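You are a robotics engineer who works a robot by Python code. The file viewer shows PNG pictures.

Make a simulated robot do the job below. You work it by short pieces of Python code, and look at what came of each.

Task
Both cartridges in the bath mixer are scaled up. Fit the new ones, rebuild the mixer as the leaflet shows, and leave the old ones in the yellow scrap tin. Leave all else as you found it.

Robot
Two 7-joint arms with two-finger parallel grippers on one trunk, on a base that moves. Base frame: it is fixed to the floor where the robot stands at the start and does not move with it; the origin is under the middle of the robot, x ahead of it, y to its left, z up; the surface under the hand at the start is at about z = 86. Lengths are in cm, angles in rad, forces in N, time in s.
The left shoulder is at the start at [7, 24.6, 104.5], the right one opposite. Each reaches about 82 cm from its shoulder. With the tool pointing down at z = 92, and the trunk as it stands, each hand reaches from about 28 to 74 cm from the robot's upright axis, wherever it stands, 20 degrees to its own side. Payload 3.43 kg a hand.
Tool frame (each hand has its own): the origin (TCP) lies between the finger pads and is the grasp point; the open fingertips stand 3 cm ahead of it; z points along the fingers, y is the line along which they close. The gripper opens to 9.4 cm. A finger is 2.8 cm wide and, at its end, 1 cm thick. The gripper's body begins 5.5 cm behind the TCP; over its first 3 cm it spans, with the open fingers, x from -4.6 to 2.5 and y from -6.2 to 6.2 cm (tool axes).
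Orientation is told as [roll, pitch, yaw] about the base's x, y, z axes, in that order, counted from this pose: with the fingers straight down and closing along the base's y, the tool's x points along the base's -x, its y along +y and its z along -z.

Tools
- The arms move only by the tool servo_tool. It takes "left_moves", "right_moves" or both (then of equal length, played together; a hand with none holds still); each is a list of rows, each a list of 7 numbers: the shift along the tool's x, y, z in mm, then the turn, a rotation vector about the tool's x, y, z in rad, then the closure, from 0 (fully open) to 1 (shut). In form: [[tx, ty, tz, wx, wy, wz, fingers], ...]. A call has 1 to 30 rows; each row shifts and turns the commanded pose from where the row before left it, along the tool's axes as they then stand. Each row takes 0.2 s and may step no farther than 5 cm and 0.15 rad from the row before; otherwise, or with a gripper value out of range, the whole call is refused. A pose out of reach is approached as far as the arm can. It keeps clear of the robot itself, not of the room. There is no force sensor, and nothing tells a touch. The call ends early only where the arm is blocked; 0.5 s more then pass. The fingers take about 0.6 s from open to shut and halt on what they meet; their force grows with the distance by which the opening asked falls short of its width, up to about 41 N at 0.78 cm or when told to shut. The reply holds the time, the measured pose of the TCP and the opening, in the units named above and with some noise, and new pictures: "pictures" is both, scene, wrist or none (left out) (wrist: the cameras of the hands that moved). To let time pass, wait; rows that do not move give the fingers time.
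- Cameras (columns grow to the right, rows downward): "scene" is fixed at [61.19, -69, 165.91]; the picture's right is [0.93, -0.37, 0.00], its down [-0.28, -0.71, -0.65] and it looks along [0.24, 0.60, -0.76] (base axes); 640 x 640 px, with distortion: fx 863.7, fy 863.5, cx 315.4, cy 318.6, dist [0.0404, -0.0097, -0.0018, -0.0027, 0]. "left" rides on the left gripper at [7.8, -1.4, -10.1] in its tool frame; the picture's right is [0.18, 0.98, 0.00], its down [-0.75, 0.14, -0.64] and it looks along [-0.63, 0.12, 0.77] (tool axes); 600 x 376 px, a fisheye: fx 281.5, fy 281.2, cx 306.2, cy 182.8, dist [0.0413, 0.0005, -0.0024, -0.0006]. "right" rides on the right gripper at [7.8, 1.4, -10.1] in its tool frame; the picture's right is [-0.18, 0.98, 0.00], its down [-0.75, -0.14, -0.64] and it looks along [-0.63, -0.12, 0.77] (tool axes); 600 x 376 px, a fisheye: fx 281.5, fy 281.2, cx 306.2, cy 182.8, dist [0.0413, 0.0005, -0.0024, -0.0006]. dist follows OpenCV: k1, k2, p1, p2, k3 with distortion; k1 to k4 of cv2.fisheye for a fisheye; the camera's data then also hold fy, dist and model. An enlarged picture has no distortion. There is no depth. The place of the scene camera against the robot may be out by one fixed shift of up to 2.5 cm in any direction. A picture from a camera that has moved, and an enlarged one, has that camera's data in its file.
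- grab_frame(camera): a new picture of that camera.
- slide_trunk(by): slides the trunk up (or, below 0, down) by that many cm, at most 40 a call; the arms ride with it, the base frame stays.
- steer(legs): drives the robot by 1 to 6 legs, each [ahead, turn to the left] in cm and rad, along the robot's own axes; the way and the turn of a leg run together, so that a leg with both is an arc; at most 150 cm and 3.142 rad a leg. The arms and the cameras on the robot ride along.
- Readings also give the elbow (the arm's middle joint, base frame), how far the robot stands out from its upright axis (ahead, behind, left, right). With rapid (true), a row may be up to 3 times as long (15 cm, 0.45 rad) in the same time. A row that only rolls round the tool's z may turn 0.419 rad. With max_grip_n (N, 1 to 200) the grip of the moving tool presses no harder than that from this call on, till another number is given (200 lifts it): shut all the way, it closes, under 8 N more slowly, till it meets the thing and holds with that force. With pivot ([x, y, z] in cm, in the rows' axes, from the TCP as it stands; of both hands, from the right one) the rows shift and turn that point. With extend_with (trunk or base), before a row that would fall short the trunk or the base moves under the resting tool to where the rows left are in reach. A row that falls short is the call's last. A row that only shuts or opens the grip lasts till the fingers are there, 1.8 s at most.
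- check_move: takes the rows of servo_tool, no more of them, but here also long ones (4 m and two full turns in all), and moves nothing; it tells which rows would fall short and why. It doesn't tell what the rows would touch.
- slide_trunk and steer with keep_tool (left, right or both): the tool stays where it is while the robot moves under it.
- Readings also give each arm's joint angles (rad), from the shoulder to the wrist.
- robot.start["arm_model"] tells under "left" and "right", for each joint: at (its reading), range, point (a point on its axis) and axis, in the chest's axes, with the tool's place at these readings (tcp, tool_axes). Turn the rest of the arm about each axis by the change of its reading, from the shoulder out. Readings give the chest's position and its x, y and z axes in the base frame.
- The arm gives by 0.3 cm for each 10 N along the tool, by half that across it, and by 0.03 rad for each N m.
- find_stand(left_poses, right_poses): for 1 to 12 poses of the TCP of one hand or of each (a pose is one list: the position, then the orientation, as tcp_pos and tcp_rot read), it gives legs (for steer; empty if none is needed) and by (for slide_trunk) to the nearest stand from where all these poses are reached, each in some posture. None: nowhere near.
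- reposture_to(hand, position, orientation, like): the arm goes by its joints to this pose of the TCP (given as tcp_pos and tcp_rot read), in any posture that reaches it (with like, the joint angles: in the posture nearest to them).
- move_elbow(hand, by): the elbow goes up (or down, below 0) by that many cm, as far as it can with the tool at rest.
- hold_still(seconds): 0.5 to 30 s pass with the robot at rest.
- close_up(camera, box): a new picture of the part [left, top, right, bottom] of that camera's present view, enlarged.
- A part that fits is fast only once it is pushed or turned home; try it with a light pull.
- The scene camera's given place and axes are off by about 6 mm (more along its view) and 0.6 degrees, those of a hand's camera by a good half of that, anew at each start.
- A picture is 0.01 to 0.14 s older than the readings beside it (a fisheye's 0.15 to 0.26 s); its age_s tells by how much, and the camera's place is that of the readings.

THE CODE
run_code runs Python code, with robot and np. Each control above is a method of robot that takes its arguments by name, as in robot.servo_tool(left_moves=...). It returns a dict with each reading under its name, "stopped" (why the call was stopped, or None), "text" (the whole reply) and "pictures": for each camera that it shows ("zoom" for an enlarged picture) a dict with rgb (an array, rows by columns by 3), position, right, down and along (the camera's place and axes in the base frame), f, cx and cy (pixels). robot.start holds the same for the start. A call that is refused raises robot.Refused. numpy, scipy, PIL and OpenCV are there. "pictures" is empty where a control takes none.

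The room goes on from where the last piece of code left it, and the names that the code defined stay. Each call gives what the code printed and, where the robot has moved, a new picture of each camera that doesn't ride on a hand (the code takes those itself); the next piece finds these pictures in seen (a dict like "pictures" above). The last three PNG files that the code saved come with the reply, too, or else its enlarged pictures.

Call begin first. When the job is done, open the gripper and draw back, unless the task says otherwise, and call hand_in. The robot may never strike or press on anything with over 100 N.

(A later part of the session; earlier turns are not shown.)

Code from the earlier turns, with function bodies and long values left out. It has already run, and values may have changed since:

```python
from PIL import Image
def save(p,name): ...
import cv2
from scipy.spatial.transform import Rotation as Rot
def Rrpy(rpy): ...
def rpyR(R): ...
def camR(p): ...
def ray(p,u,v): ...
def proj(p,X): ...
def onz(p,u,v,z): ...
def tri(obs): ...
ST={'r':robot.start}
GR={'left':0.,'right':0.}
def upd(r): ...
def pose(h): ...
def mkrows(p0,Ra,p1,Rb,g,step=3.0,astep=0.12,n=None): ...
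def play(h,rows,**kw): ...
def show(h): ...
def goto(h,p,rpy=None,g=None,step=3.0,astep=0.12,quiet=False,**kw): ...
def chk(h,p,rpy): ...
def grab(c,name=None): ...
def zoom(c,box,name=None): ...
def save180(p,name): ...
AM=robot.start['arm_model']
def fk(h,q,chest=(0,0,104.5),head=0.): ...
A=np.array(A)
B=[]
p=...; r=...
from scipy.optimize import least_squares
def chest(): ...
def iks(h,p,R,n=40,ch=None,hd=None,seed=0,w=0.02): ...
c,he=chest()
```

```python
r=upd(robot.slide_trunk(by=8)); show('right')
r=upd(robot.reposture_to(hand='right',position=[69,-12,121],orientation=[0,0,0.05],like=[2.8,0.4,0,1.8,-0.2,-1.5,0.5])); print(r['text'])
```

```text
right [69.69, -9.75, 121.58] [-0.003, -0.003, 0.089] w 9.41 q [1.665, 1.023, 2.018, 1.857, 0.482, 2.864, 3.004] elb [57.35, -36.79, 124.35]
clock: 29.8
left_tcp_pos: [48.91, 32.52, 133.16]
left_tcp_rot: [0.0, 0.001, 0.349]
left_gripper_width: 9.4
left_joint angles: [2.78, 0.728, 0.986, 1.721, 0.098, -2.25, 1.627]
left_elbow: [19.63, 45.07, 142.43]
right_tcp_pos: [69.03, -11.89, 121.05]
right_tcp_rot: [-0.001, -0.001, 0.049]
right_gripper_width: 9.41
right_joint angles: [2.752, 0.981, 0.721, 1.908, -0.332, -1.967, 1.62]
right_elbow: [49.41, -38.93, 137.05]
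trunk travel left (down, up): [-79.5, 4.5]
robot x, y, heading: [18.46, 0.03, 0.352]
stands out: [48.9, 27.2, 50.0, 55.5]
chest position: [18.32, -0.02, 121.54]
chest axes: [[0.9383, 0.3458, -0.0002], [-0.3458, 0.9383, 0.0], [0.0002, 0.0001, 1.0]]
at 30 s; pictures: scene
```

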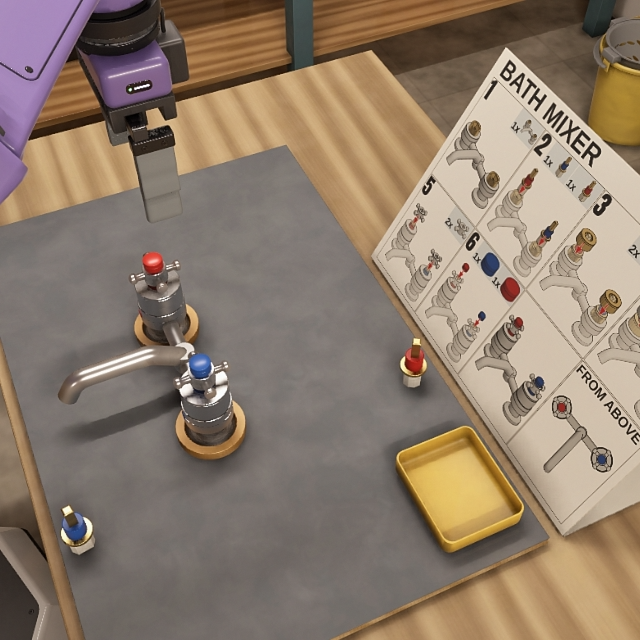

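```python
STD=('clock','left_','right_','trunk travel','robot x','stands out','chest')
def play(h,rows,**kw):
    r=None
    for i in range(0,len(rows),30):
        r=upd(robot.servo_tool(**{h+'_moves':rows[i:i+30]},**kw))
        GR[h]=rows[i:i+30][-1][6]
        ex=[l for l in r['text'].split('\n') if not l.startswith(STD) and 'joints allow' not in l]
        if ex: print('NOTE',ex)
        if r['stopped']: print('STOPPED',r['stopped']); break
    return r
def zoomat(c,X,half,name=None,base=None):
    p=base if base is not None else grab(c)
    u,v=proj(p,X)[0]; H,W=p['rgb'].shape[:2]
    u=np.clip(u,half,W-half);v=np.clip(v,half,H-half)
    z=zoom(c,[u-half,v-half,u+half,v+half],name)
    return z
def blob(p,col,near=None):
    a=np.asarray(p['rgb']).astype(float);a=cv2.GaussianBlur(a,(0,0),1.0);R,G,B=a[...,0],a[...,1],a[...,2]
    m=((R-G)>0.45*R+4)&(np.abs(G-B)<0.25*R)&(R>40) if col=='red' else ((B-R)>0.28*B+4)&(B>35)
    m=cv2.morphologyEx(m.astype(np.uint8),cv2.MORPH_OPEN,np.ones((5,5),np.uint8))
    n,l,s,c=cv2.connectedComponentsWithStats(m)
    if n<2: return None
    i=1+np.argmax(s[1:,4]); pts=np.argwhere(l==i)[:,::-1]; hull=cv2.convexHull(pts.astype(np.int32)); M=cv2.moments(hull)
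    return M['m10']/M['m00'],M['m01']/M['m00'],M['m00'],hull
def sheet(ims,name,cols=4,size=300):
    rows=(len(ims)+cols-1)//cols; W=Image.new('RGB',(cols*size,rows*size))
    for i,a in enumerate(ims): W.paste(Image.fromarray(np.asarray(a).astype(np.uint8)).resize((size,size),Image.LANCZOS),(i%cols*size,i//cols*size))
    W.save(name)
CAP0=dict(red=np.array([68.8,-3.5,99.5]),blue=np.array([69.5,-18.5,99.5]))
CAL=[];ims=[]
def calview(h,p,rpy):
    goto(h,p,rpy); upd(robot.hold_still(seconds=0.5)); b=grab(h); tp,tR=pose(h)
    for col in CAP0:
        u,v=proj(b,CAP0[col])[0]
        if not(20<u<580 and 12<v<230): continue
        z=zoomat(h,CAP0[col],50,base=b); o=blob(z,col)
        im=np.array(z['rgb']).copy()
        if o: cv2.polylines(im,[o[3]],True,(0,255,0),1); CAL.append(dict(h=h,col=col,z=z,uv=o[:2],area=o[2],tp=tp,tR=tR))
        cv2.putText(im,str(len(CAL)-1) if o else 'x',(10,50),0,1.6,(255,255,0),3)
        ims.append(im)
calview('right',[69,-11,114],[0,0,0.05])
calview('right',[68,-18,107],[0,0,0.05])
calview('right',[68,-4,107],[0,0,0.05])
calview('right',[69,-6,108],[0,0,1.62])
sheet(ims,'a.png')
```

```text
right [69.08, -11.23, 114.09] [-0.003, -0.001, 0.047] w 9.41 q [2.623, 1.026, 0.709, 2.009, -0.546, -1.782, 1.595] elb [51.38, -39.2, 134.96]
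right [67.88, -17.81, 106.64] [0.007, -0.003, 0.056] w 9.41 q [2.653, 1.377, 0.562, 2.159, -0.806, -1.847, 1.564] elb [48.35, -45.25, 126.6]
right [67.69, -4.2, 107.0] [-0.003, -0.001, 0.048] w 9.41 q [2.379, 0.827, 0.784, 2.018, -0.712, -1.491, 1.646] elb [55.24, -33.68, 135.12]
right [69.38, -5.87, 108.03] [0.0, 0.003, 1.624] w 9.41 q [2.164, 0.988, 1.058, 1.984, -0.749, -1.742, 0.161] elb [56.11, -36.57, 130.44]
at 39 s; pictures: scene, a.png
```

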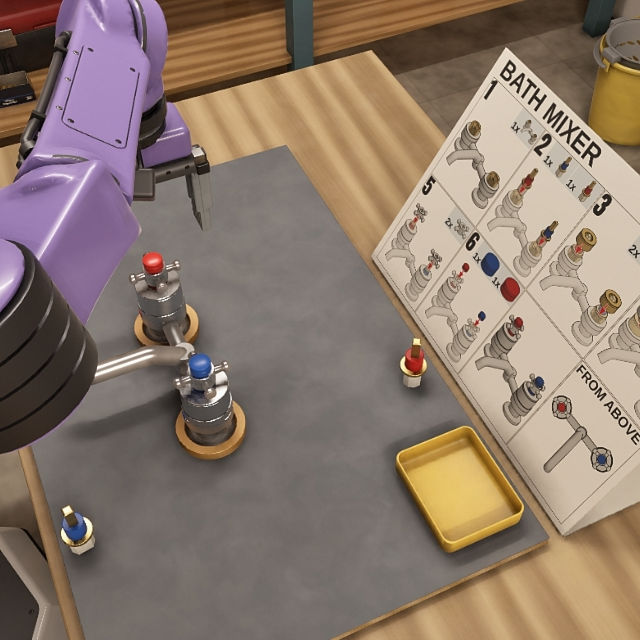

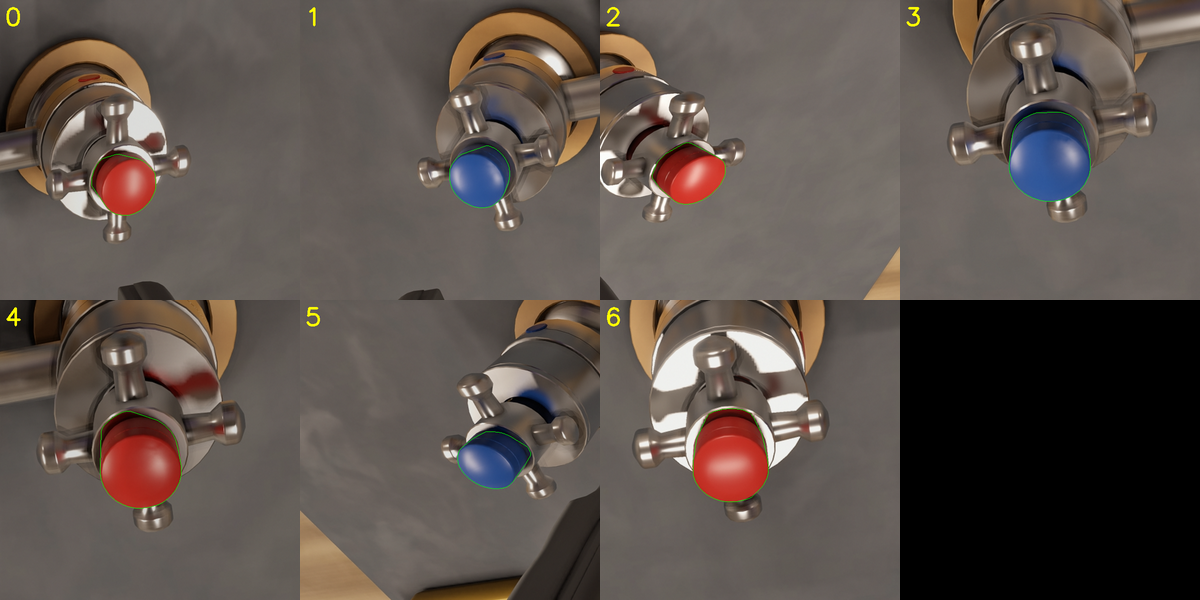

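```python
r=upd(robot.reposture_to(hand='right',position=[69,-10,112],orientation=[0,0,0.05],like=ST['r']['right_joint angles'])); show('right')
CMD={'right':(np.array([69.,-10,112]),Rrpy([0,0,0.05]))}
def integ(h,rows):
    p,R=CMD[h]
    for w in rows:
        p=p+R@np.array(w[:3])/10; R=R@Rot.from_rotvec(w[3:6]).as_matrix()
    CMD[h]=(p,R)
def err(h):
    p,R=pose(h); return np.r_[p-CMD[h][0],Rot.from_matrix(R@CMD[h][1].T).as_rotvec()]
for d in [(0,0,0),(0,0,0),(20,0,0),(0,0,0),(-20,0,0),(0,0,0),(0,20,0),(0,-20,0),(0,0,20),(0,0,-20),(1,0,0),(1,0,0),(1,0,0),(-1,0,0),(-1,0,0),(-1,0,0)]:
    rows=[[*d,0,0,0,0]]; play('right',rows); integ('right',rows); e1=err('right')
    upd(robot.hold_still(seconds=0.5)); print(d,e1,err('right'))
```

```text
right [69.0, -9.97, 111.94] [-0.001, -0.002, 0.051] w 9.41 q [2.894, 0.515, 0.208, 2.021, -0.3, -1.236, 1.093] elb [46.65, -30.78, 145.77]
(0, 0, 0) [-0.01  -0.01  -0.04   0.002 -0.002  0.   ] [-0.01   0.02  -0.05   0.001 -0.002  0.   ]
(0, 0, 0) [-0.01   0.01  -0.06   0.001 -0.002  0.   ] [-0.01   0.01  -0.06   0.001 -0.002  0.   ]
(20, 0, 0) [ 0.018 -0.02  -0.19   0.001 -0.004  0.   ] [ 0.028 -0.02  -0.2    0.001 -0.002  0.   ]
(0, 0, 0) [-0.032  0.02  -0.14   0.001 -0.002  0.   ] [-0.042  0.02  -0.13   0.001 -0.002  0.   ]
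(-20, 0, 0) [ 0.1   -0.09  -0.14   0.001  0.     0.   ] [ 0.09  -0.09  -0.16   0.001  0.     0.   ]
(0, 0, 0) [ 0.13  -0.09  -0.03   0.001 -0.002  0.   ] [ 0.14  -0.09  -0.04   0.001 -0.002  0.   ]
(0, 20, 0) [ 0.14   0.052  0.16  -0.002 -0.     0.   ] [ 0.11   0.042  0.15   0.    -0.002  0.   ]
(0, -20, 0) [-0.13  -0.18   0.07   0.002 -0.001  0.001] [-0.13  -0.16   0.07   0.002 -0.001  0.001]
(0, 0, 20) [-0.06   0.     0.2    0.001  0.     0.001] [-0.04  -0.02   0.19   0.001 -0.001  0.001]
(0, 0, -20) [ 0.03   0.     0.09   0.002 -0.001  0.001] [ 0.01   0.04   0.13   0.001 -0.001  0.001]
(1, 0, 0) [-0.02  -0.195 -0.06   0.001 -0.001  0.001] [-0.01  -0.195 -0.05   0.001 -0.001  0.001]
(1, 0, 0) [ 0.02  -0.11  -0.17   0.001 -0.001  0.001] [ 0.01  -0.1   -0.16   0.001 -0.001  0.001]
(1, 0, 0) [ 0.13  -0.015  0.15   0.001 -0.001  0.001] [ 0.14  -0.015  0.17   0.001 -0.001  0.001]
(-1, 0, 0) [ 0.07  -0.04   0.18   0.001 -0.001  0.001] [ 0.07  -0.05   0.18   0.001 -0.001  0.001]
(-1, 0, 0) [-0.06   0.035 -0.07   0.001 -0.001  0.001] [-0.06   0.025 -0.08   0.001 -0.001  0.001]
(-1, 0, 0) [ 0.08   0.02   0.02   0.001 -0.001  0.001] [ 0.07   0.02   0.01   0.001 -0.001  0.001]
at 59 s; pictures: scene
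```

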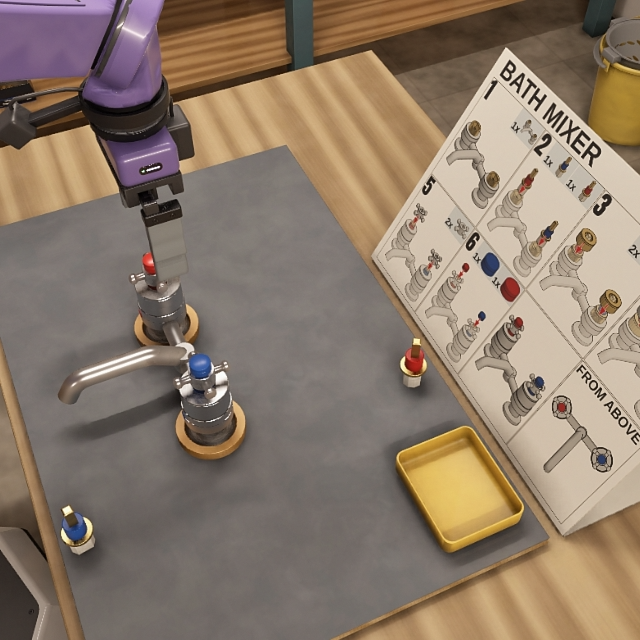

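```python
def play(h,rows,**kw):
    r=None
    for i in range(0,len(rows),30):
        r=upd(robot.servo_tool(**{h+'_moves':rows[i:i+30]},**kw))
        GR[h]=rows[i:i+30][-1][6]
        if h in CMD: integ(h,rows[i:i+30])
        ex=[l for l in r['text'].split('\n') if not l.startswith(STD) and 'joints allow' not in l]
        if ex: print('NOTE',ex)
        if r['stopped']: print('STOPPED',r['stopped']); break
    return r
b=grab('right');u,v=proj(b,CAP0['red'])[0];box=[u-50,v-50,u+50,v+50]
def gray(p): return cv2.cvtColor(np.asarray(p['rgb']).astype(np.uint8),cv2.COLOR_RGB2GRAY).astype(np.float32)
z0=zoom('right',box);o0=blob(z0,'red');X0=onz(z0,o0[0],o0[1],99.5);c0=CMD['right'][0].copy()
for d in [(0,0,0),(20,0,0),(-20,0,0),(0,20,0),(0,-20,0),(0,0,20),(0,0,-20),(1,0,0),(1,0,0),(-1,0,0),(-1,0,0),(0,0.5,0),(0,0.5,0),(0,-0.5,0),(0,-0.5,0)]:
    play('right',[[*d,0,0,0,0]]); upd(robot.hold_still(seconds=0.5))
    z=zoom('right',box);o=blob(z,'red')
    zz=dict(z0);zz['position']=z0['position']+CMD['right'][0]-c0
    print(d,'by cmd',(onz(zz,o[0],o[1],99.5)-X0)[:2],'by reading',(onz(z,o[0],o[1],99.5)-X0)[:2],err('right')[:3])
```

```text
(0, 0, 0) by cmd [0.017 0.008] by reading [0.017 0.01 ] [0.08 0.02 0.01]
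(20, 0, 0) by cmd [-0.11   0.011] by reading [-0.178  0.069] [-0.212  0.03   0.07 ]
(-20, 0, 0) by cmd [0.001 0.07 ] by reading [ 0.045 -0.023] [-0.16 -0.14  0.26]
(0, 20, 0) by cmd [-0.002  0.123] by reading [0.127 0.159] [-0.22  -0.018  0.19 ]
(0, -20, 0) by cmd [ 0.024 -0.111] by reading [0.188 0.032] [-0.15 -0.02  0.1 ]
(0, 0, 20) by cmd [-0.147 -0.022] by reading [ 0.005 -0.04 ] [ 0.01 -0.02  0.3 ]
(0, 0, -20) by cmd [-0.183  0.038] by reading [-0.041 -0.042] [ 0.07 -0.05  0.36]
(1, 0, 0) by cmd [-0.113  0.025] by reading [0.1   0.086] [ 0.16  -0.065  0.15 ]
(1, 0, 0) by cmd [-0.056 -0.029] by reading [ 0.06  -0.001] [-0.    0.06  0.12]
(-1, 0, 0) by cmd [-0.042  0.034] by reading [0.077 0.063] [-0.03  -0.025  0.05 ]
(-1, 0, 0) by cmd [0.064 0.035] by reading [0.079 0.059] [-0.12 -0.03  0.05]
(0, 0.5, 0) by cmd [0.061 0.086] by reading [0.084 0.062] [-0.128 -0.08   0.05 ]
(0, 0.5, 0) by cmd [0.    0.026] by reading [0.014 0.112] [-0.085 -0.07   0.01 ]
(0, -0.5, 0) by cmd [0.039 0.007] by reading [0.145 0.109] [-0.078  0.02   0.03 ]
(0, -0.5, 0) by cmd [0.046 0.044] by reading [-0.02   0.141] [-0.02  0.07 -0.12]
at 75 s; pictures: scene, 155_zoom.png, 158_zoom.png, 161_zoom.png
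```

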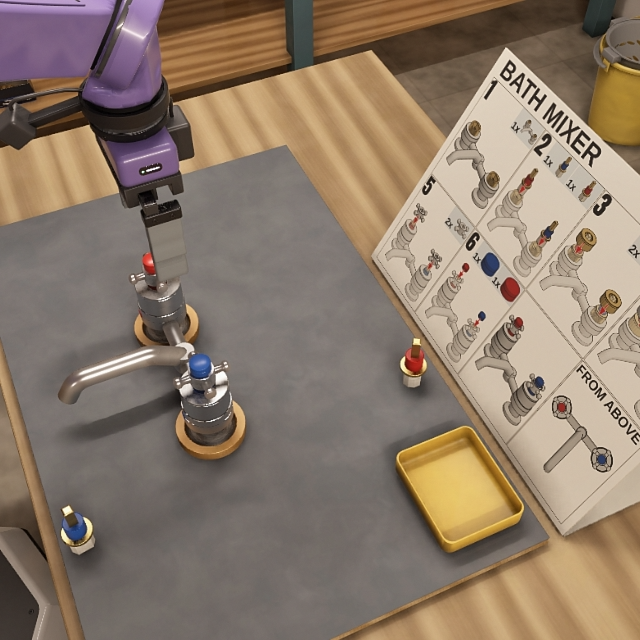

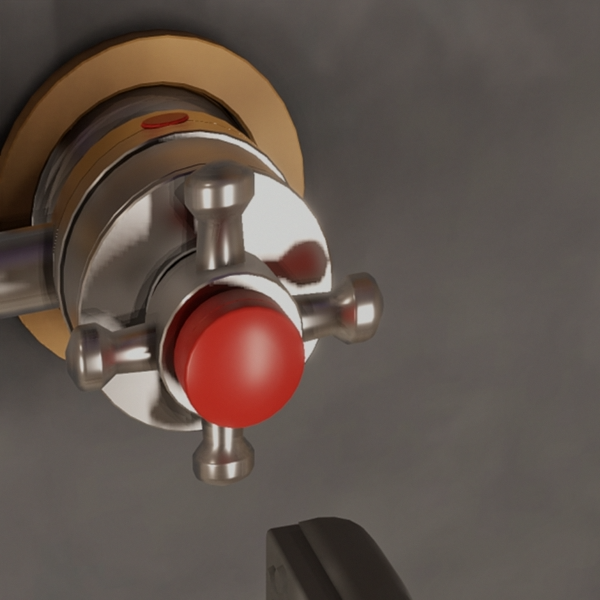

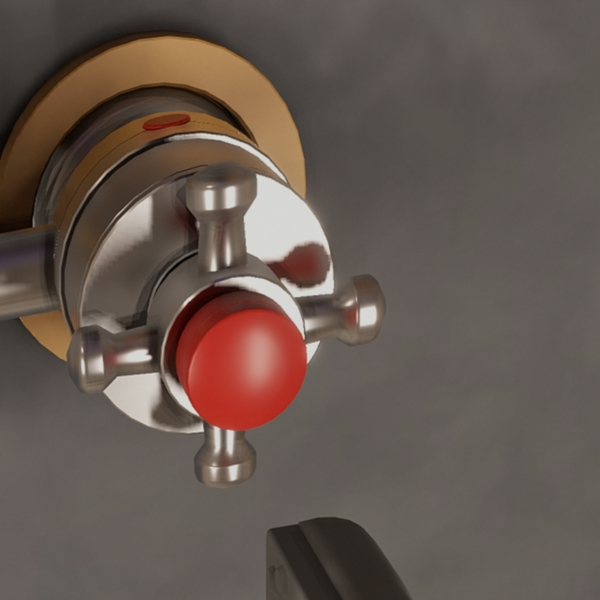

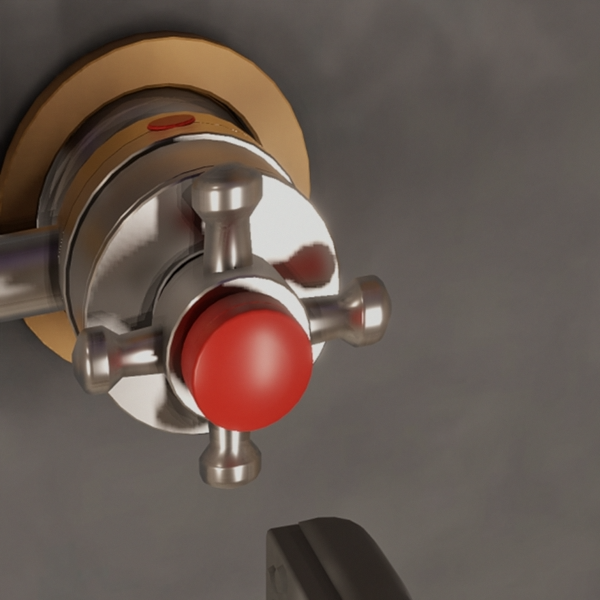

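```python
def goto(h,p,rpy=None,g=None,step=3.0,astep=0.12,quiet=False,**kw):
    p0,Ra=CMD[h]; Rb=Ra if rpy is None else (Rrpy(rpy) if np.ndim(rpy)==1 else rpy)
    r=play(h,mkrows(p0,Ra,np.array(p,float),Rb,GR[h] if g is None else g,step,astep),**kw)
    if not quiet: show(h); print('   err',err(h))
    return r
def still(t=0.5): return upd(robot.hold_still(seconds=t))
VIEWS=[]
def calview(h,p,rpy):
    goto(h,p,rpy,quiet=True); still(); b=grab(h); tp,tR=pose(h); V=dict(h=h,b=b,tp=tp,tR=tR,cmd=CMD[h],z={},q=ST['r'][h+'_joint angles'],ch=chest())
    for col in CAP0:
        X=CAP0[col].copy();X[2]=94
        u,v=proj(b,X)[0]
        if not(20<u<580 and 0<v<230): continue
        V['z'][col]=zoomat(h,X,75,base=b)
    VIEWS.append(V); print(len(VIEWS)-1,err(h),V['q'])
for p,rpy in [([68,-11,112],[0,0,0.05]),([64,-11,110],[0,0,0.05]),([66,-18,107],[0,0,0.05]),([66,-4,107],[0,0,0.05]),([66,-8,109],[0,0,0.8]),([69,-8,108],[0,0,1.62]),([69,-20,108],[0,0,1.62]),([72,-12,109],[0,0,2.5]),([72,-11,110],[0,0,3.1]),([69,-11,112],[0,0,1.6]),([66,-11,112],[0,0.3,0.05]),([66,-11,110],[0,-0.15,0.05]),([66,-11,110],[0.3,0,0.05]),([66,-11,110],[-0.3,0,0.05]),([67,-10,110],[0,0,-0.7]),([69,-14,109],[0,0,-1.3])]:
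    calview('right',p,rpy)
sheet([z['rgb'] for V in VIEWS for z in V['z'].values()],'a.png',cols=6,size=220)
```

```text
0 [-0.18   0.03  -0.15   0.001 -0.001  0.001] [2.943, 0.524, 0.171, 2.073, -0.305, -1.222, 1.084]
1 [-0.11   0.05   0.04   0.001 -0.001  0.001] [2.962, 0.733, 0.253, 2.234, -0.515, -1.29, 1.342]
2 [-0.05  -0.11   0.16   0.001 -0.001  0.001] [2.971, 1.358, 0.262, 2.227, -0.778, -1.824, 1.573]
3 [-0.    -0.24  -0.1    0.    -0.002  0.001] [2.459, 0.813, 0.71, 2.086, -0.71, -1.424, 1.639]
4 [ 0.01   0.24   0.05  -0.003  0.003 -0.   ] [2.473, 1.005, 0.778, 2.126, -0.691, -1.637, 0.941]
5 [-0.07   0.1    0.16  -0.003 -0.    -0.002] [2.265, 1.033, 0.949, 2.023, -0.744, -1.716, 0.119]
6 [ 0.17   0.04  -0.16  -0.003 -0.    -0.002] [2.431, 1.463, 0.836, 2.11, -0.773, -2.004, 0.019]
7 [ 0.05  -0.03   0.02  -0.003  0.005  0.   ] [2.22, 1.138, 1.009, 1.944, -0.735, -1.838, -0.843]
8 [-0.05   0.02   0.08  -0.001  0.001  0.002] [2.161, 1.121, 1.112, 1.927, -0.702, -1.899, -1.389]
9 [ 0.12  -0.05   0.1    0.    -0.004  0.   ] [2.464, 1.1, 0.848, 2.03, -0.627, -1.82, 0.101]
10 [ 0.21   0.07   0.04  -0.     0.001  0.003] [2.684, 0.827, 0.466, 1.934, -0.202, -1.742, 1.396]
11 [-0.03  -0.19  -0.06   0.    -0.001  0.   ] [2.8, 1.054, 0.489, 2.269, -0.833, -1.522, 1.642]
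12 [ 0.06  -0.08  -0.07   0.002 -0.001 -0.001] [2.681, 1.361, 0.613, 2.197, -0.716, -1.569, 1.484]
13 [ 0.12  -0.09   0.01  -0.003 -0.001 -0.   ] [2.618, 0.773, 0.599, 2.096, -0.578, -1.768, 1.735]
14 [-0.06   0.1   -0.05   0.    -0.003 -0.003] [2.737, 0.89, 0.476, 2.115, -0.611, -1.478, 2.239]
15 [-0.14   0.05   0.04   0.003 -0.003  0.006] [2.861, 0.869, 0.255, 2.086, -0.606, -1.396, 2.639]
at 112 s; pictures: scene, a.png
```

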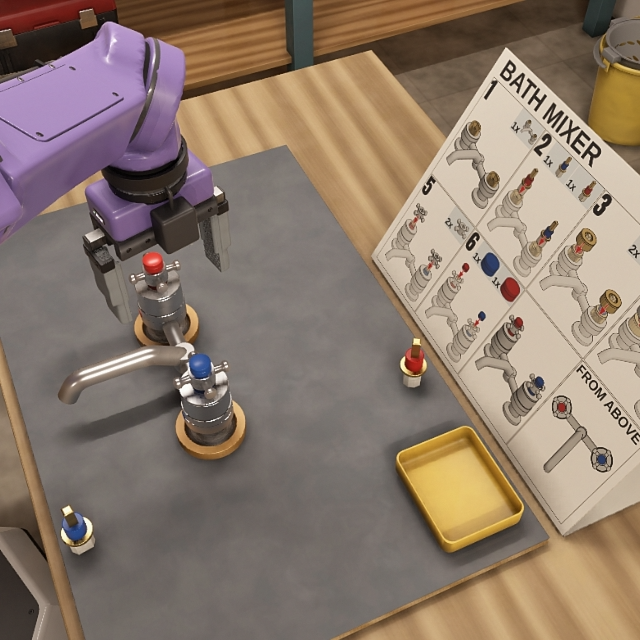

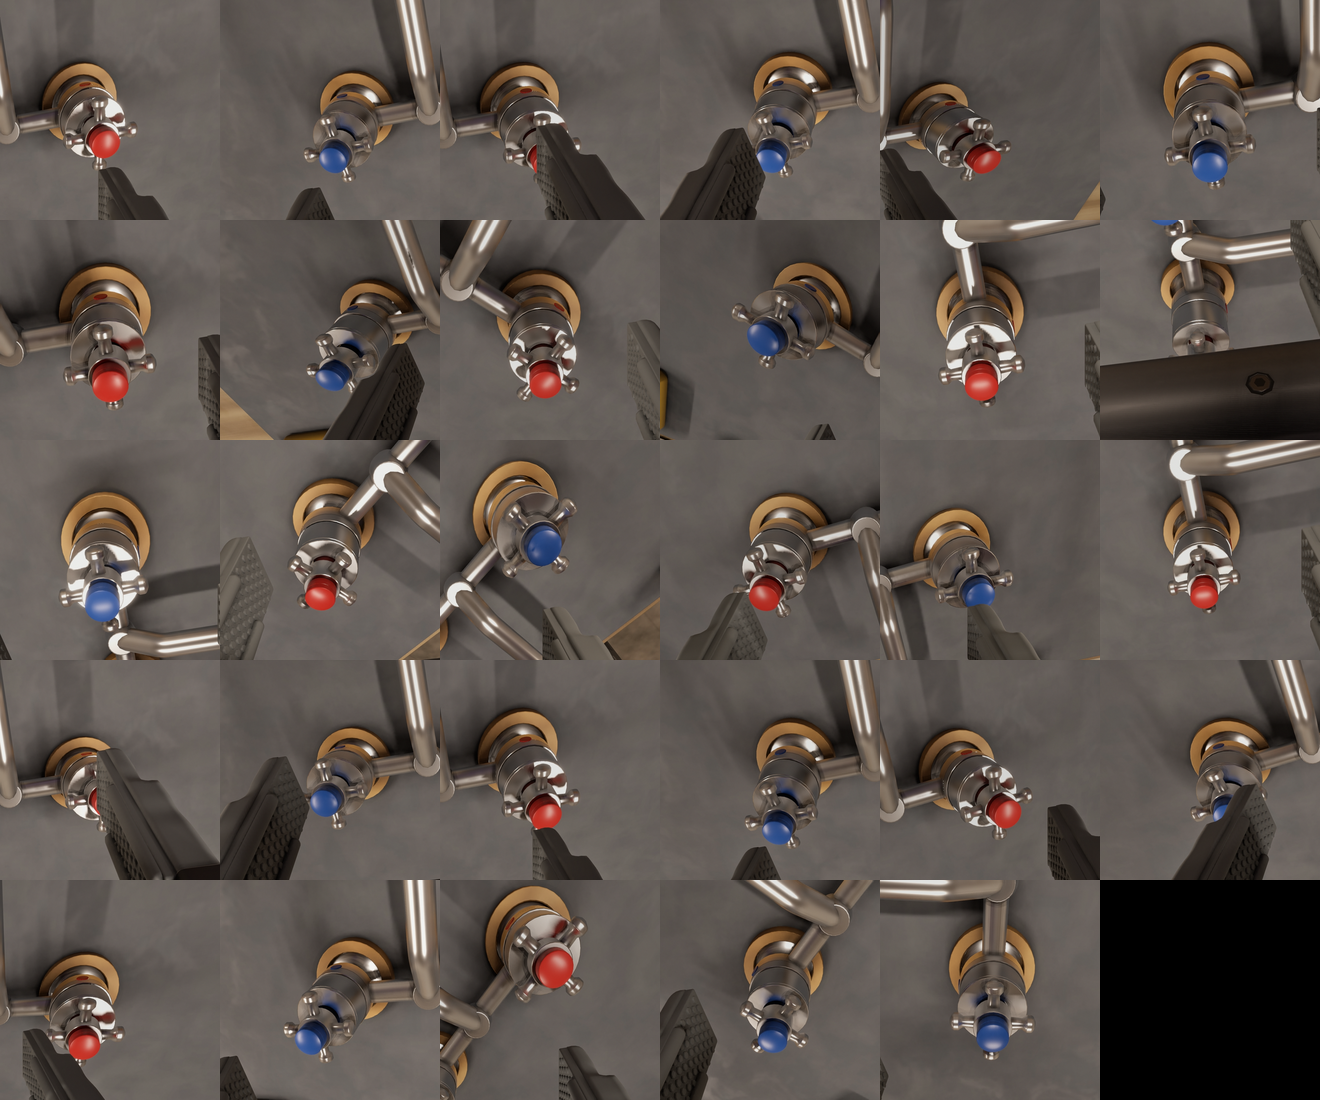

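```python
def mask(p,col):
    a=np.asarray(p['rgb']).astype(float);a=cv2.GaussianBlur(a,(0,0),0.8);R,G,B=a[...,0],a[...,1],a[...,2]
    if col=='red': m=((R-G)>0.48*R+4)&(np.abs(G-B)<0.2*R)&(R>50)
    elif col=='blue': m=((B-R)>0.30*B+4)&(B>45)
    elif col=='ring': m=((R-B)>0.36*R+4)&((G-B)>0.15*R)&(G>0.5*R)&(R>55)
    return cv2.morphologyEx(m.astype(np.uint8),cv2.MORPH_OPEN,np.ones((3,3),np.uint8))
def hullpts(p,col,X,rad,n=60):
    m=mask(p,col); c=proj(p,X)[0]; dist=(np.array(X)-p['position'])@p['along']; rp=rad*p['f']/dist
    yy,xx=np.mgrid[:m.shape[0],:m.shape[1]]; m=m*(np.hypot(xx-c[0],yy-c[1])<rp).astype(np.uint8)
    nn,l,s,_=cv2.connectedComponentsWithStats(m)
    if nn<2: return np.zeros((0,2))
    keep=[1+np.argmax(s[1:,4])]
    m=np.isin(l,keep).astype(np.uint8)
    cs=np.concatenate(cv2.findContours(m,cv2.RETR_EXTERNAL,cv2.CHAIN_APPROX_NONE)[0])[:,0]
    hull=cv2.convexHull(cs)
    d=np.array([cv2.pointPolygonTest(hull,(float(x),float(y)),True) for x,y in cs])
    cs=cs[(d<1.2)&(cs.min(1)>2)&(cs.max(1)<m.shape[0]-3)&(np.hypot(*(cs-c).T)<rp-2)]
    return cs[np.linspace(0,len(cs)-1,min(n,len(cs))).astype(int)].astype(float) if len(cs) else np.zeros((0,2))
def dcam(p,uv):
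    uv=np.atleast_2d(uv); return np.c_[(uv[:,0]-p['cx'])/p['f'],(uv[:,1]-p['cy'])/p.get('fy',p['f']),np.ones(len(uv))]
def cylres(o,D,cx,cy,z0,z1,r):
    b=D[:,:2]/D[:,2:3]; a=o[:2]-b*o[2]; c=np.array([cx,cy])
    zs=np.clip(((c-a)*b).sum(1)/np.maximum((b*b).sum(1),1e-9),z0,z1)
    e=a+b*zs[:,None]-c; n=np.linalg.norm(e,axis=1)
    return (n-r)/np.sqrt(1+((e*b).sum(1)/np.maximum(n,1e-9))**2)
mt=np.mean([V['tR'].T@(V['b']['position']-V['tp']) for V in VIEWS],0)
mR=Rot.from_matrix([V['tR'].T@camR(V['b']).T for V in VIEWS]).mean().as_matrix()
NOM={'right':(mt,mR)};print(mt,mR.T)
def toolfrompic(h,p):
    R=Rot.from_matrix(camR(p).T).as_matrix()@NOM[h][1].T; return np.array(p['position'])-R@NOM[h][0],R
OBS=[];ims=[]
for i,V in enumerate(VIEWS):
    V['T']=toolfrompic('right',V['b'])
    for col,z in V['z'].items():
        im=np.array(z['rgb']).copy()
        for kind,X,rad in [(col,CAP0[col],2.6),('ring',np.r_[CAP0[col][:2],87],5.6)]:
            pts=hullpts(z,kind,X,rad)
            if len(pts)>20: OBS.append((i,col,'cap' if kind!='ring' else 'ring',dcam(z,pts)))
            for q in pts: cv2.circle(im,tuple(map(int,q)),2,(0,255,0),-1)
        ims.append(im)
def unpack(x):
    G=dict(red=dict(cap=(x[6],x[7],x[14],x[15],x[16]),ring=(x[8],x[9],x[17],x[18],x[19])),blue=dict(cap=(x[10],x[11],x[14],x[15],x[16]),ring=(x[12],x[13],x[17],x[18],x[19])))
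    return mt+x[:3],Rot.from_rotvec(x[3:6]).as_matrix()@mR,G
def res(x,parts=False):
    t,Rm,G=unpack(x);out=[];dv=x[20:].reshape(-1,6)
    for i,col,kind,D in OBS:
        tp,tR=VIEWS[i]['T'];tp=tp+dv[i,:3];tR=Rot.from_rotvec(dv[i,3:]).as_matrix()@tR
        e=cylres(tp+tR@t,D@(tR@Rm).T,*G[col][kind])/(0.02 if kind=='cap' else 0.04)
        out.append(np.sign(e)*np.sqrt(np.log1p(e*e*4))*0.35 if ROB else e*0.1)
    if parts: return out
    return np.concatenate(out+[(dv/[.07,.07,.07,.002,.002,.002]).ravel(),x[:3]/0.4,x[3:6]/0.008,[(x[18]-x[17]-1)/0.5]])
x=np.r_[np.zeros(6),68.8,-3.5,68.8,-3.5,69.5,-18.5,69.5,-18.5,99,100,1.0,86,87,3.4,np.zeros(6*len(VIEWS))]
for ROB in (False,True):
    s=least_squares(res,x,x_scale='jac',max_nfev=40);x=s.x;print(s.cost,x[:20])
xcal=x.copy();print(np.sqrt(np.diag(np.linalg.inv(s.jac.T@s.jac)))[:20]); print(x[20:].reshape(-1,6))
sheet(ims,'a.png',cols=6,size=240)
```

```text
[  7.745   1.44  -10.11 ] [[-0.184  0.983  0.   ]
 [-0.753 -0.141 -0.643]
 [-0.632 -0.118  0.766]]
770.3330460287812 [  0.314   0.127   0.05   -0.004  -0.01   -0.003  69.048  -3.645  69.031
  -3.447  69.795 -18.077  69.697 -18.198  98.516  99.711   0.954  88.831
  89.092   3.415]
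392.2150565366764 [  0.322   0.285  -0.293  -0.      0.003  -0.001  69.079  -3.386  69.109
  -3.366  69.778 -18.272  69.786 -18.284  98.21   99.298   1.003  88.238
  88.309   3.686]
[0.058 0.04  0.135 0.001 0.001 0.003 0.032 0.041 0.034 0.044 0.031 0.04
 0.033 0.043 0.142 0.14  0.005 0.175 0.177 0.019]
[[-0.009  0.054 -0.007  0.     0.001  0.001]
 [ 0.043  0.008  0.05  -0.001 -0.001  0.002]
 [ 0.028  0.004  0.063  0.    -0.     0.001]
 [ 0.109 -0.123  0.063 -0.    -0.    -0.001]
 [-0.009  0.037  0.049 -0.001  0.     0.001]
 [-0.032 -0.069 -0.071 -0.001 -0.001  0.   ]
 [-0.009 -0.03  -0.063  0.    -0.001 -0.   ]
 [-0.084  0.03  -0.029  0.001  0.002 -0.001]
 [ 0.072 -0.067 -0.014 -0.001 -0.    -0.001]
 [ 0.047  0.036 -0.007  0.001 -0.002 -0.   ]
 [-0.013 -0.017  0.011  0.     0.    -0.001]
 [-0.045  0.008 -0.021  0.001  0.    -0.   ]
 [ 0.055 -0.002  0.077  0.001  0.001  0.001]
 [ 0.035  0.031 -0.008  0.001 -0.001 -0.   ]
 [-0.099  0.077 -0.063  0.001  0.001 -0.   ]
 [-0.091  0.025 -0.031  0.     0.    -0.   ]]
at 112 s; pictures: a.png
```

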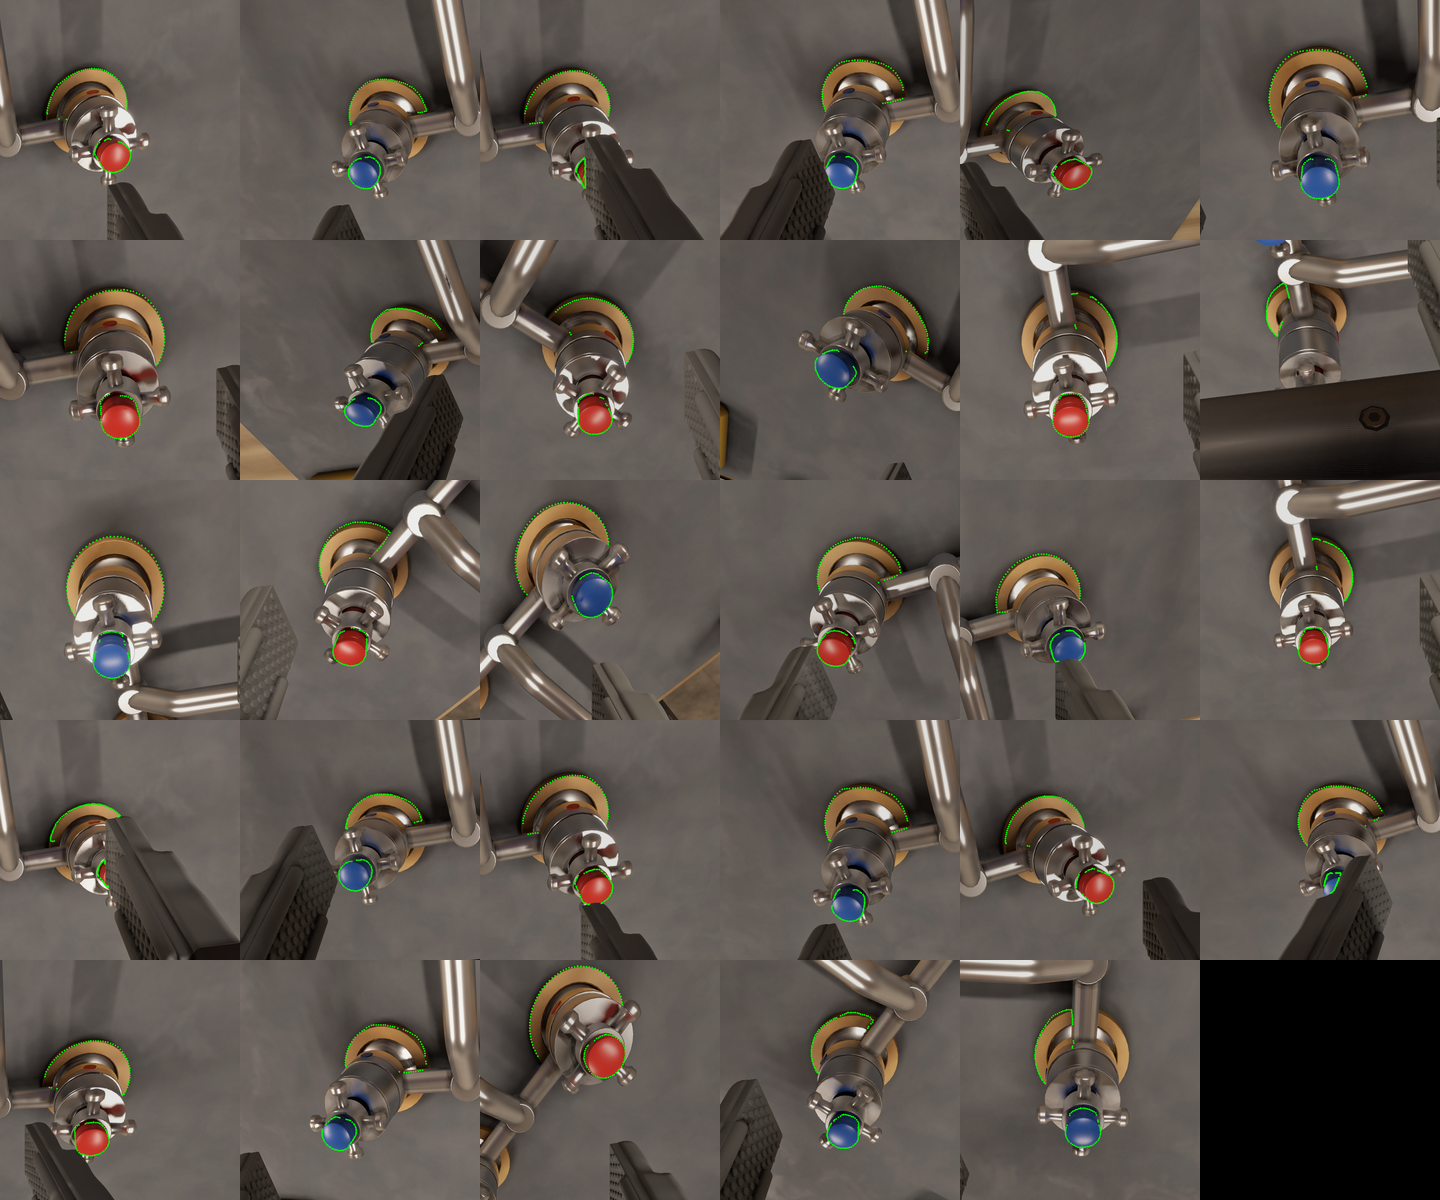

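```python
MOUNT={'right':unpack(xcal)[:2]}
def fix(h,p):
    tp,tR=toolfrompic(h,p); q=dict(p); t,Rm=MOUNT[h]; q['position']=tp+tR@t; Rc=tR@Rm
    q['right'],q['down'],q['along']=Rc.T; q['tp'],q['tR']=tp,tR; return q
def intool(h,p):
    q=dict(p); t,Rm=MOUNT[h]; q['position']=t; q['right'],q['down'],q['along']=Rm.T; return q
def grip(h,g,n=1,**kw):
    r=play(h,[[0,0,0,0,0,0,g]]*n,**kw); return r[h+'_gripper_width']
goto('right',[66,-24,108],[0,0,0.05])
FP=[]
for g,nm in [(0.5,'a.png'),(0.8,'b.png'),(1.0,'c.png')]:
    w=grip('right',g); still(); w=ST['r']['right_gripper_width']; print(w)
    z=zoom('right',[230,95,380,245]); FP.append((w,z)); q=intool('right',z); im=np.array(z['rgb']).copy()
    for sy in (-1,1):
        for X in [(-1.4,sy*w/2,3),(1.4,sy*w/2,3),(0,sy*w/2,3),(0,sy*w/2,0),(1.4,sy*w/2,0),(1.4,sy*w/2,-2)]:
            cv2.circle(im,tuple(map(int,proj(q,X)[0])),2,(0,255,0),-1)
    Image.fromarray(im).save(nm)
```

```text
right [65.98, -23.84, 107.94] [0.001, -0.006, 0.048] w 9.41 q [2.7, 1.744, 0.698, 2.224, -0.665, -2.363, 1.749] elb [44.02, -47.43, 117.29]
   err [-0.02   0.16  -0.06   0.001 -0.006 -0.002]
4.73
1.9
0.0
at 118 s; pictures: scene, a.png, b.png, c.png
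```

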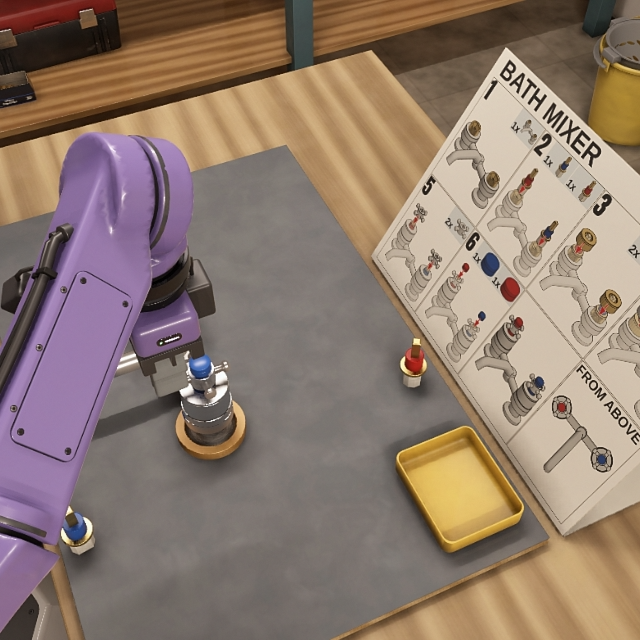

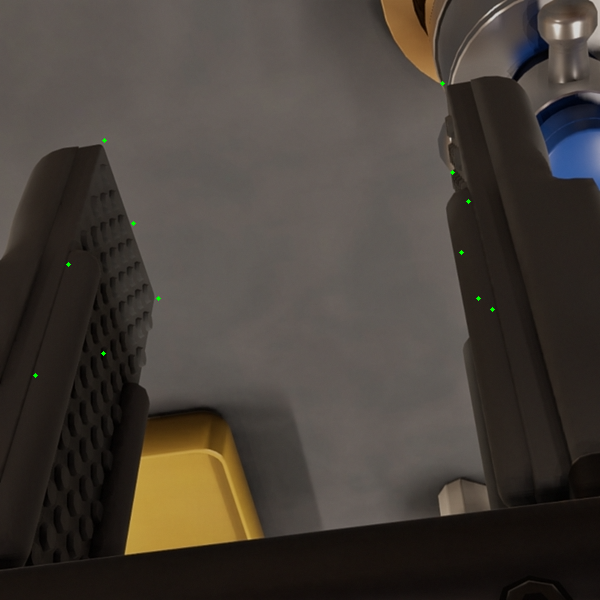

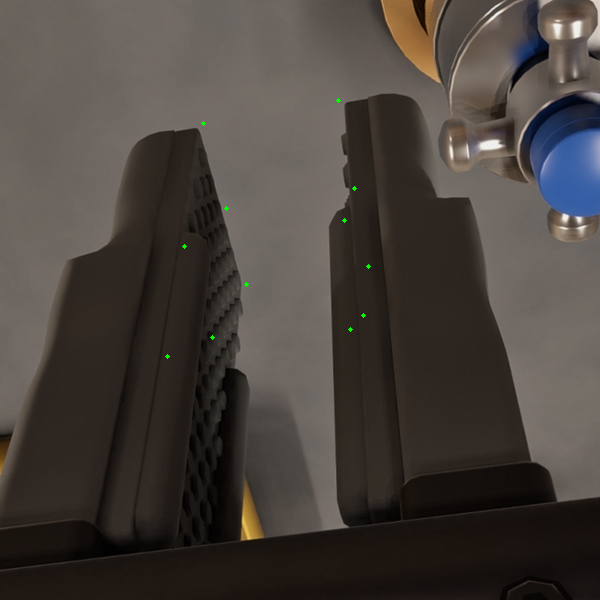

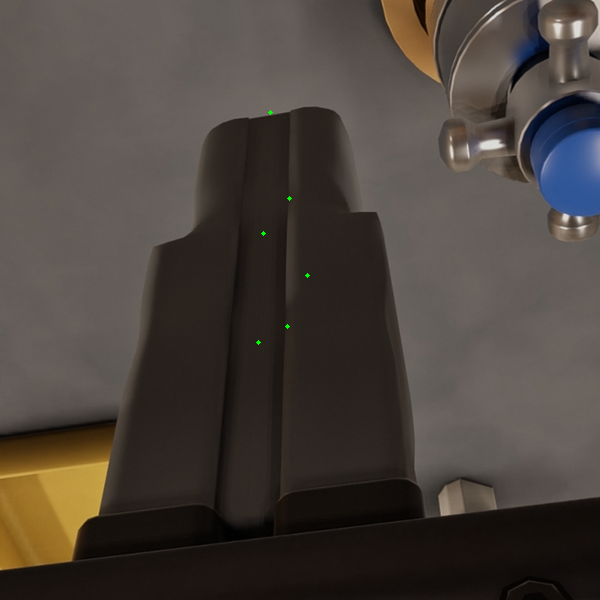

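```python
goto('right',[74,-18,110],[0,0,0.05],g=0)
r=upd(robot.move_elbow(hand='right',by=25)); show('right'); print(err('right'))
chk('right',[88,-20,102],[0,0,0.05]); chk('right',[92,-19,95],[0,0,0.05]); chk('right',[89,-33,95],[0,0,0.05])
```

```text
right [74.15, -18.03, 109.89] [0.0, 0.003, 0.047] w 9.38 q [2.52, 1.201, 0.7, 1.887, -0.689, -1.841, 1.426] elb [51.0, -42.32, 129.76]
   err [ 0.15  -0.03  -0.11  -0.     0.003 -0.003]
right [74.16, -18.04, 109.89] [0.003, 0.0, 0.046] w 9.38 q [2.841, 0.243, -0.188, 1.888, 0.077, -1.075, 0.471] elb [46.5, -23.83, 146.89]
[ 0.16  -0.04  -0.11   0.003  0.    -0.004]
every row is in reach
every row is in reach
every row is in reach
at 122 s; pictures: scene
```

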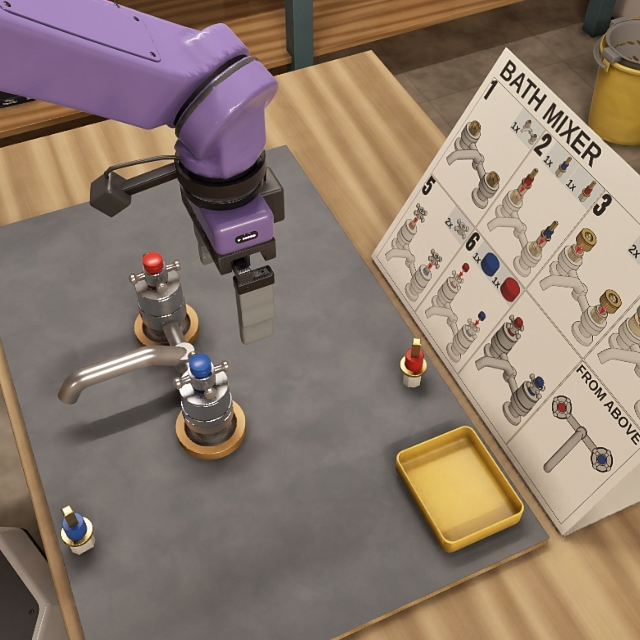

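```python
S=grab('scene')
SZ=dict(red=zoom('scene',[110,245,220,355]),blue=zoom('scene',[155,350,265,460]),nred=zoom('scene',[360,310,466,416]),nblue=zoom('scene',[24,478,130,584]))
NR=[]
for p,rpy in [([84,-19,103],[0,0,0.05]),([88,-19,103],[0,0,0.05]),([88,-19,103],[0,0,1.2]),([88,-19,103],[0,0,-1.1])]:
    goto('right',p,rpy); still(); b=fix('right',grab('right')); NR.append(fix('right',zoomat('right',[92,-21,91],55,base=b)))
sheet([z['rgb'] for z in NR],'a.png',cols=2,size=600)
sheet([z['rgb'] for z in SZ.values()],'b.png',cols=2,size=640)
```

```text
right [83.99, -18.96, 102.97] [0.003, 0.005, 0.047] w 9.38 q [2.424, 0.337, -0.124, 1.454, 0.089, -1.096, 0.408] elb [55.57, -22.93, 139.77]
   err [-0.01   0.04  -0.03   0.003  0.005 -0.003]
right [87.86, -19.06, 103.07] [0.003, 0.005, 0.047] w 9.38 q [2.288, 0.351, -0.079, 1.222, 0.143, -1.216, 0.421] elb [58.03, -22.11, 136.86]
   err [-0.14  -0.06   0.07   0.003  0.005 -0.003]
right [88.13, -18.81, 103.12] [0.0, 0.002, 1.203] w 9.38 q [2.274, 0.513, 0.145, 1.208, -0.141, -1.286, -0.555] elb [58.1, -26.11, 135.18]
   err [ 0.13   0.19   0.12  -0.002  0.001  0.003]
right [88.13, -18.81, 103.11] [0.003, 0.004, -1.102] w 9.38 q [2.25, 0.178, -0.298, 1.211, 0.482, -1.216, 1.389] elb [57.91, -18.21, 136.93]
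   err [ 0.13   0.19   0.11   0.005 -0.001 -0.002]
at 133 s; pictures: scene, a.png, b.png
```

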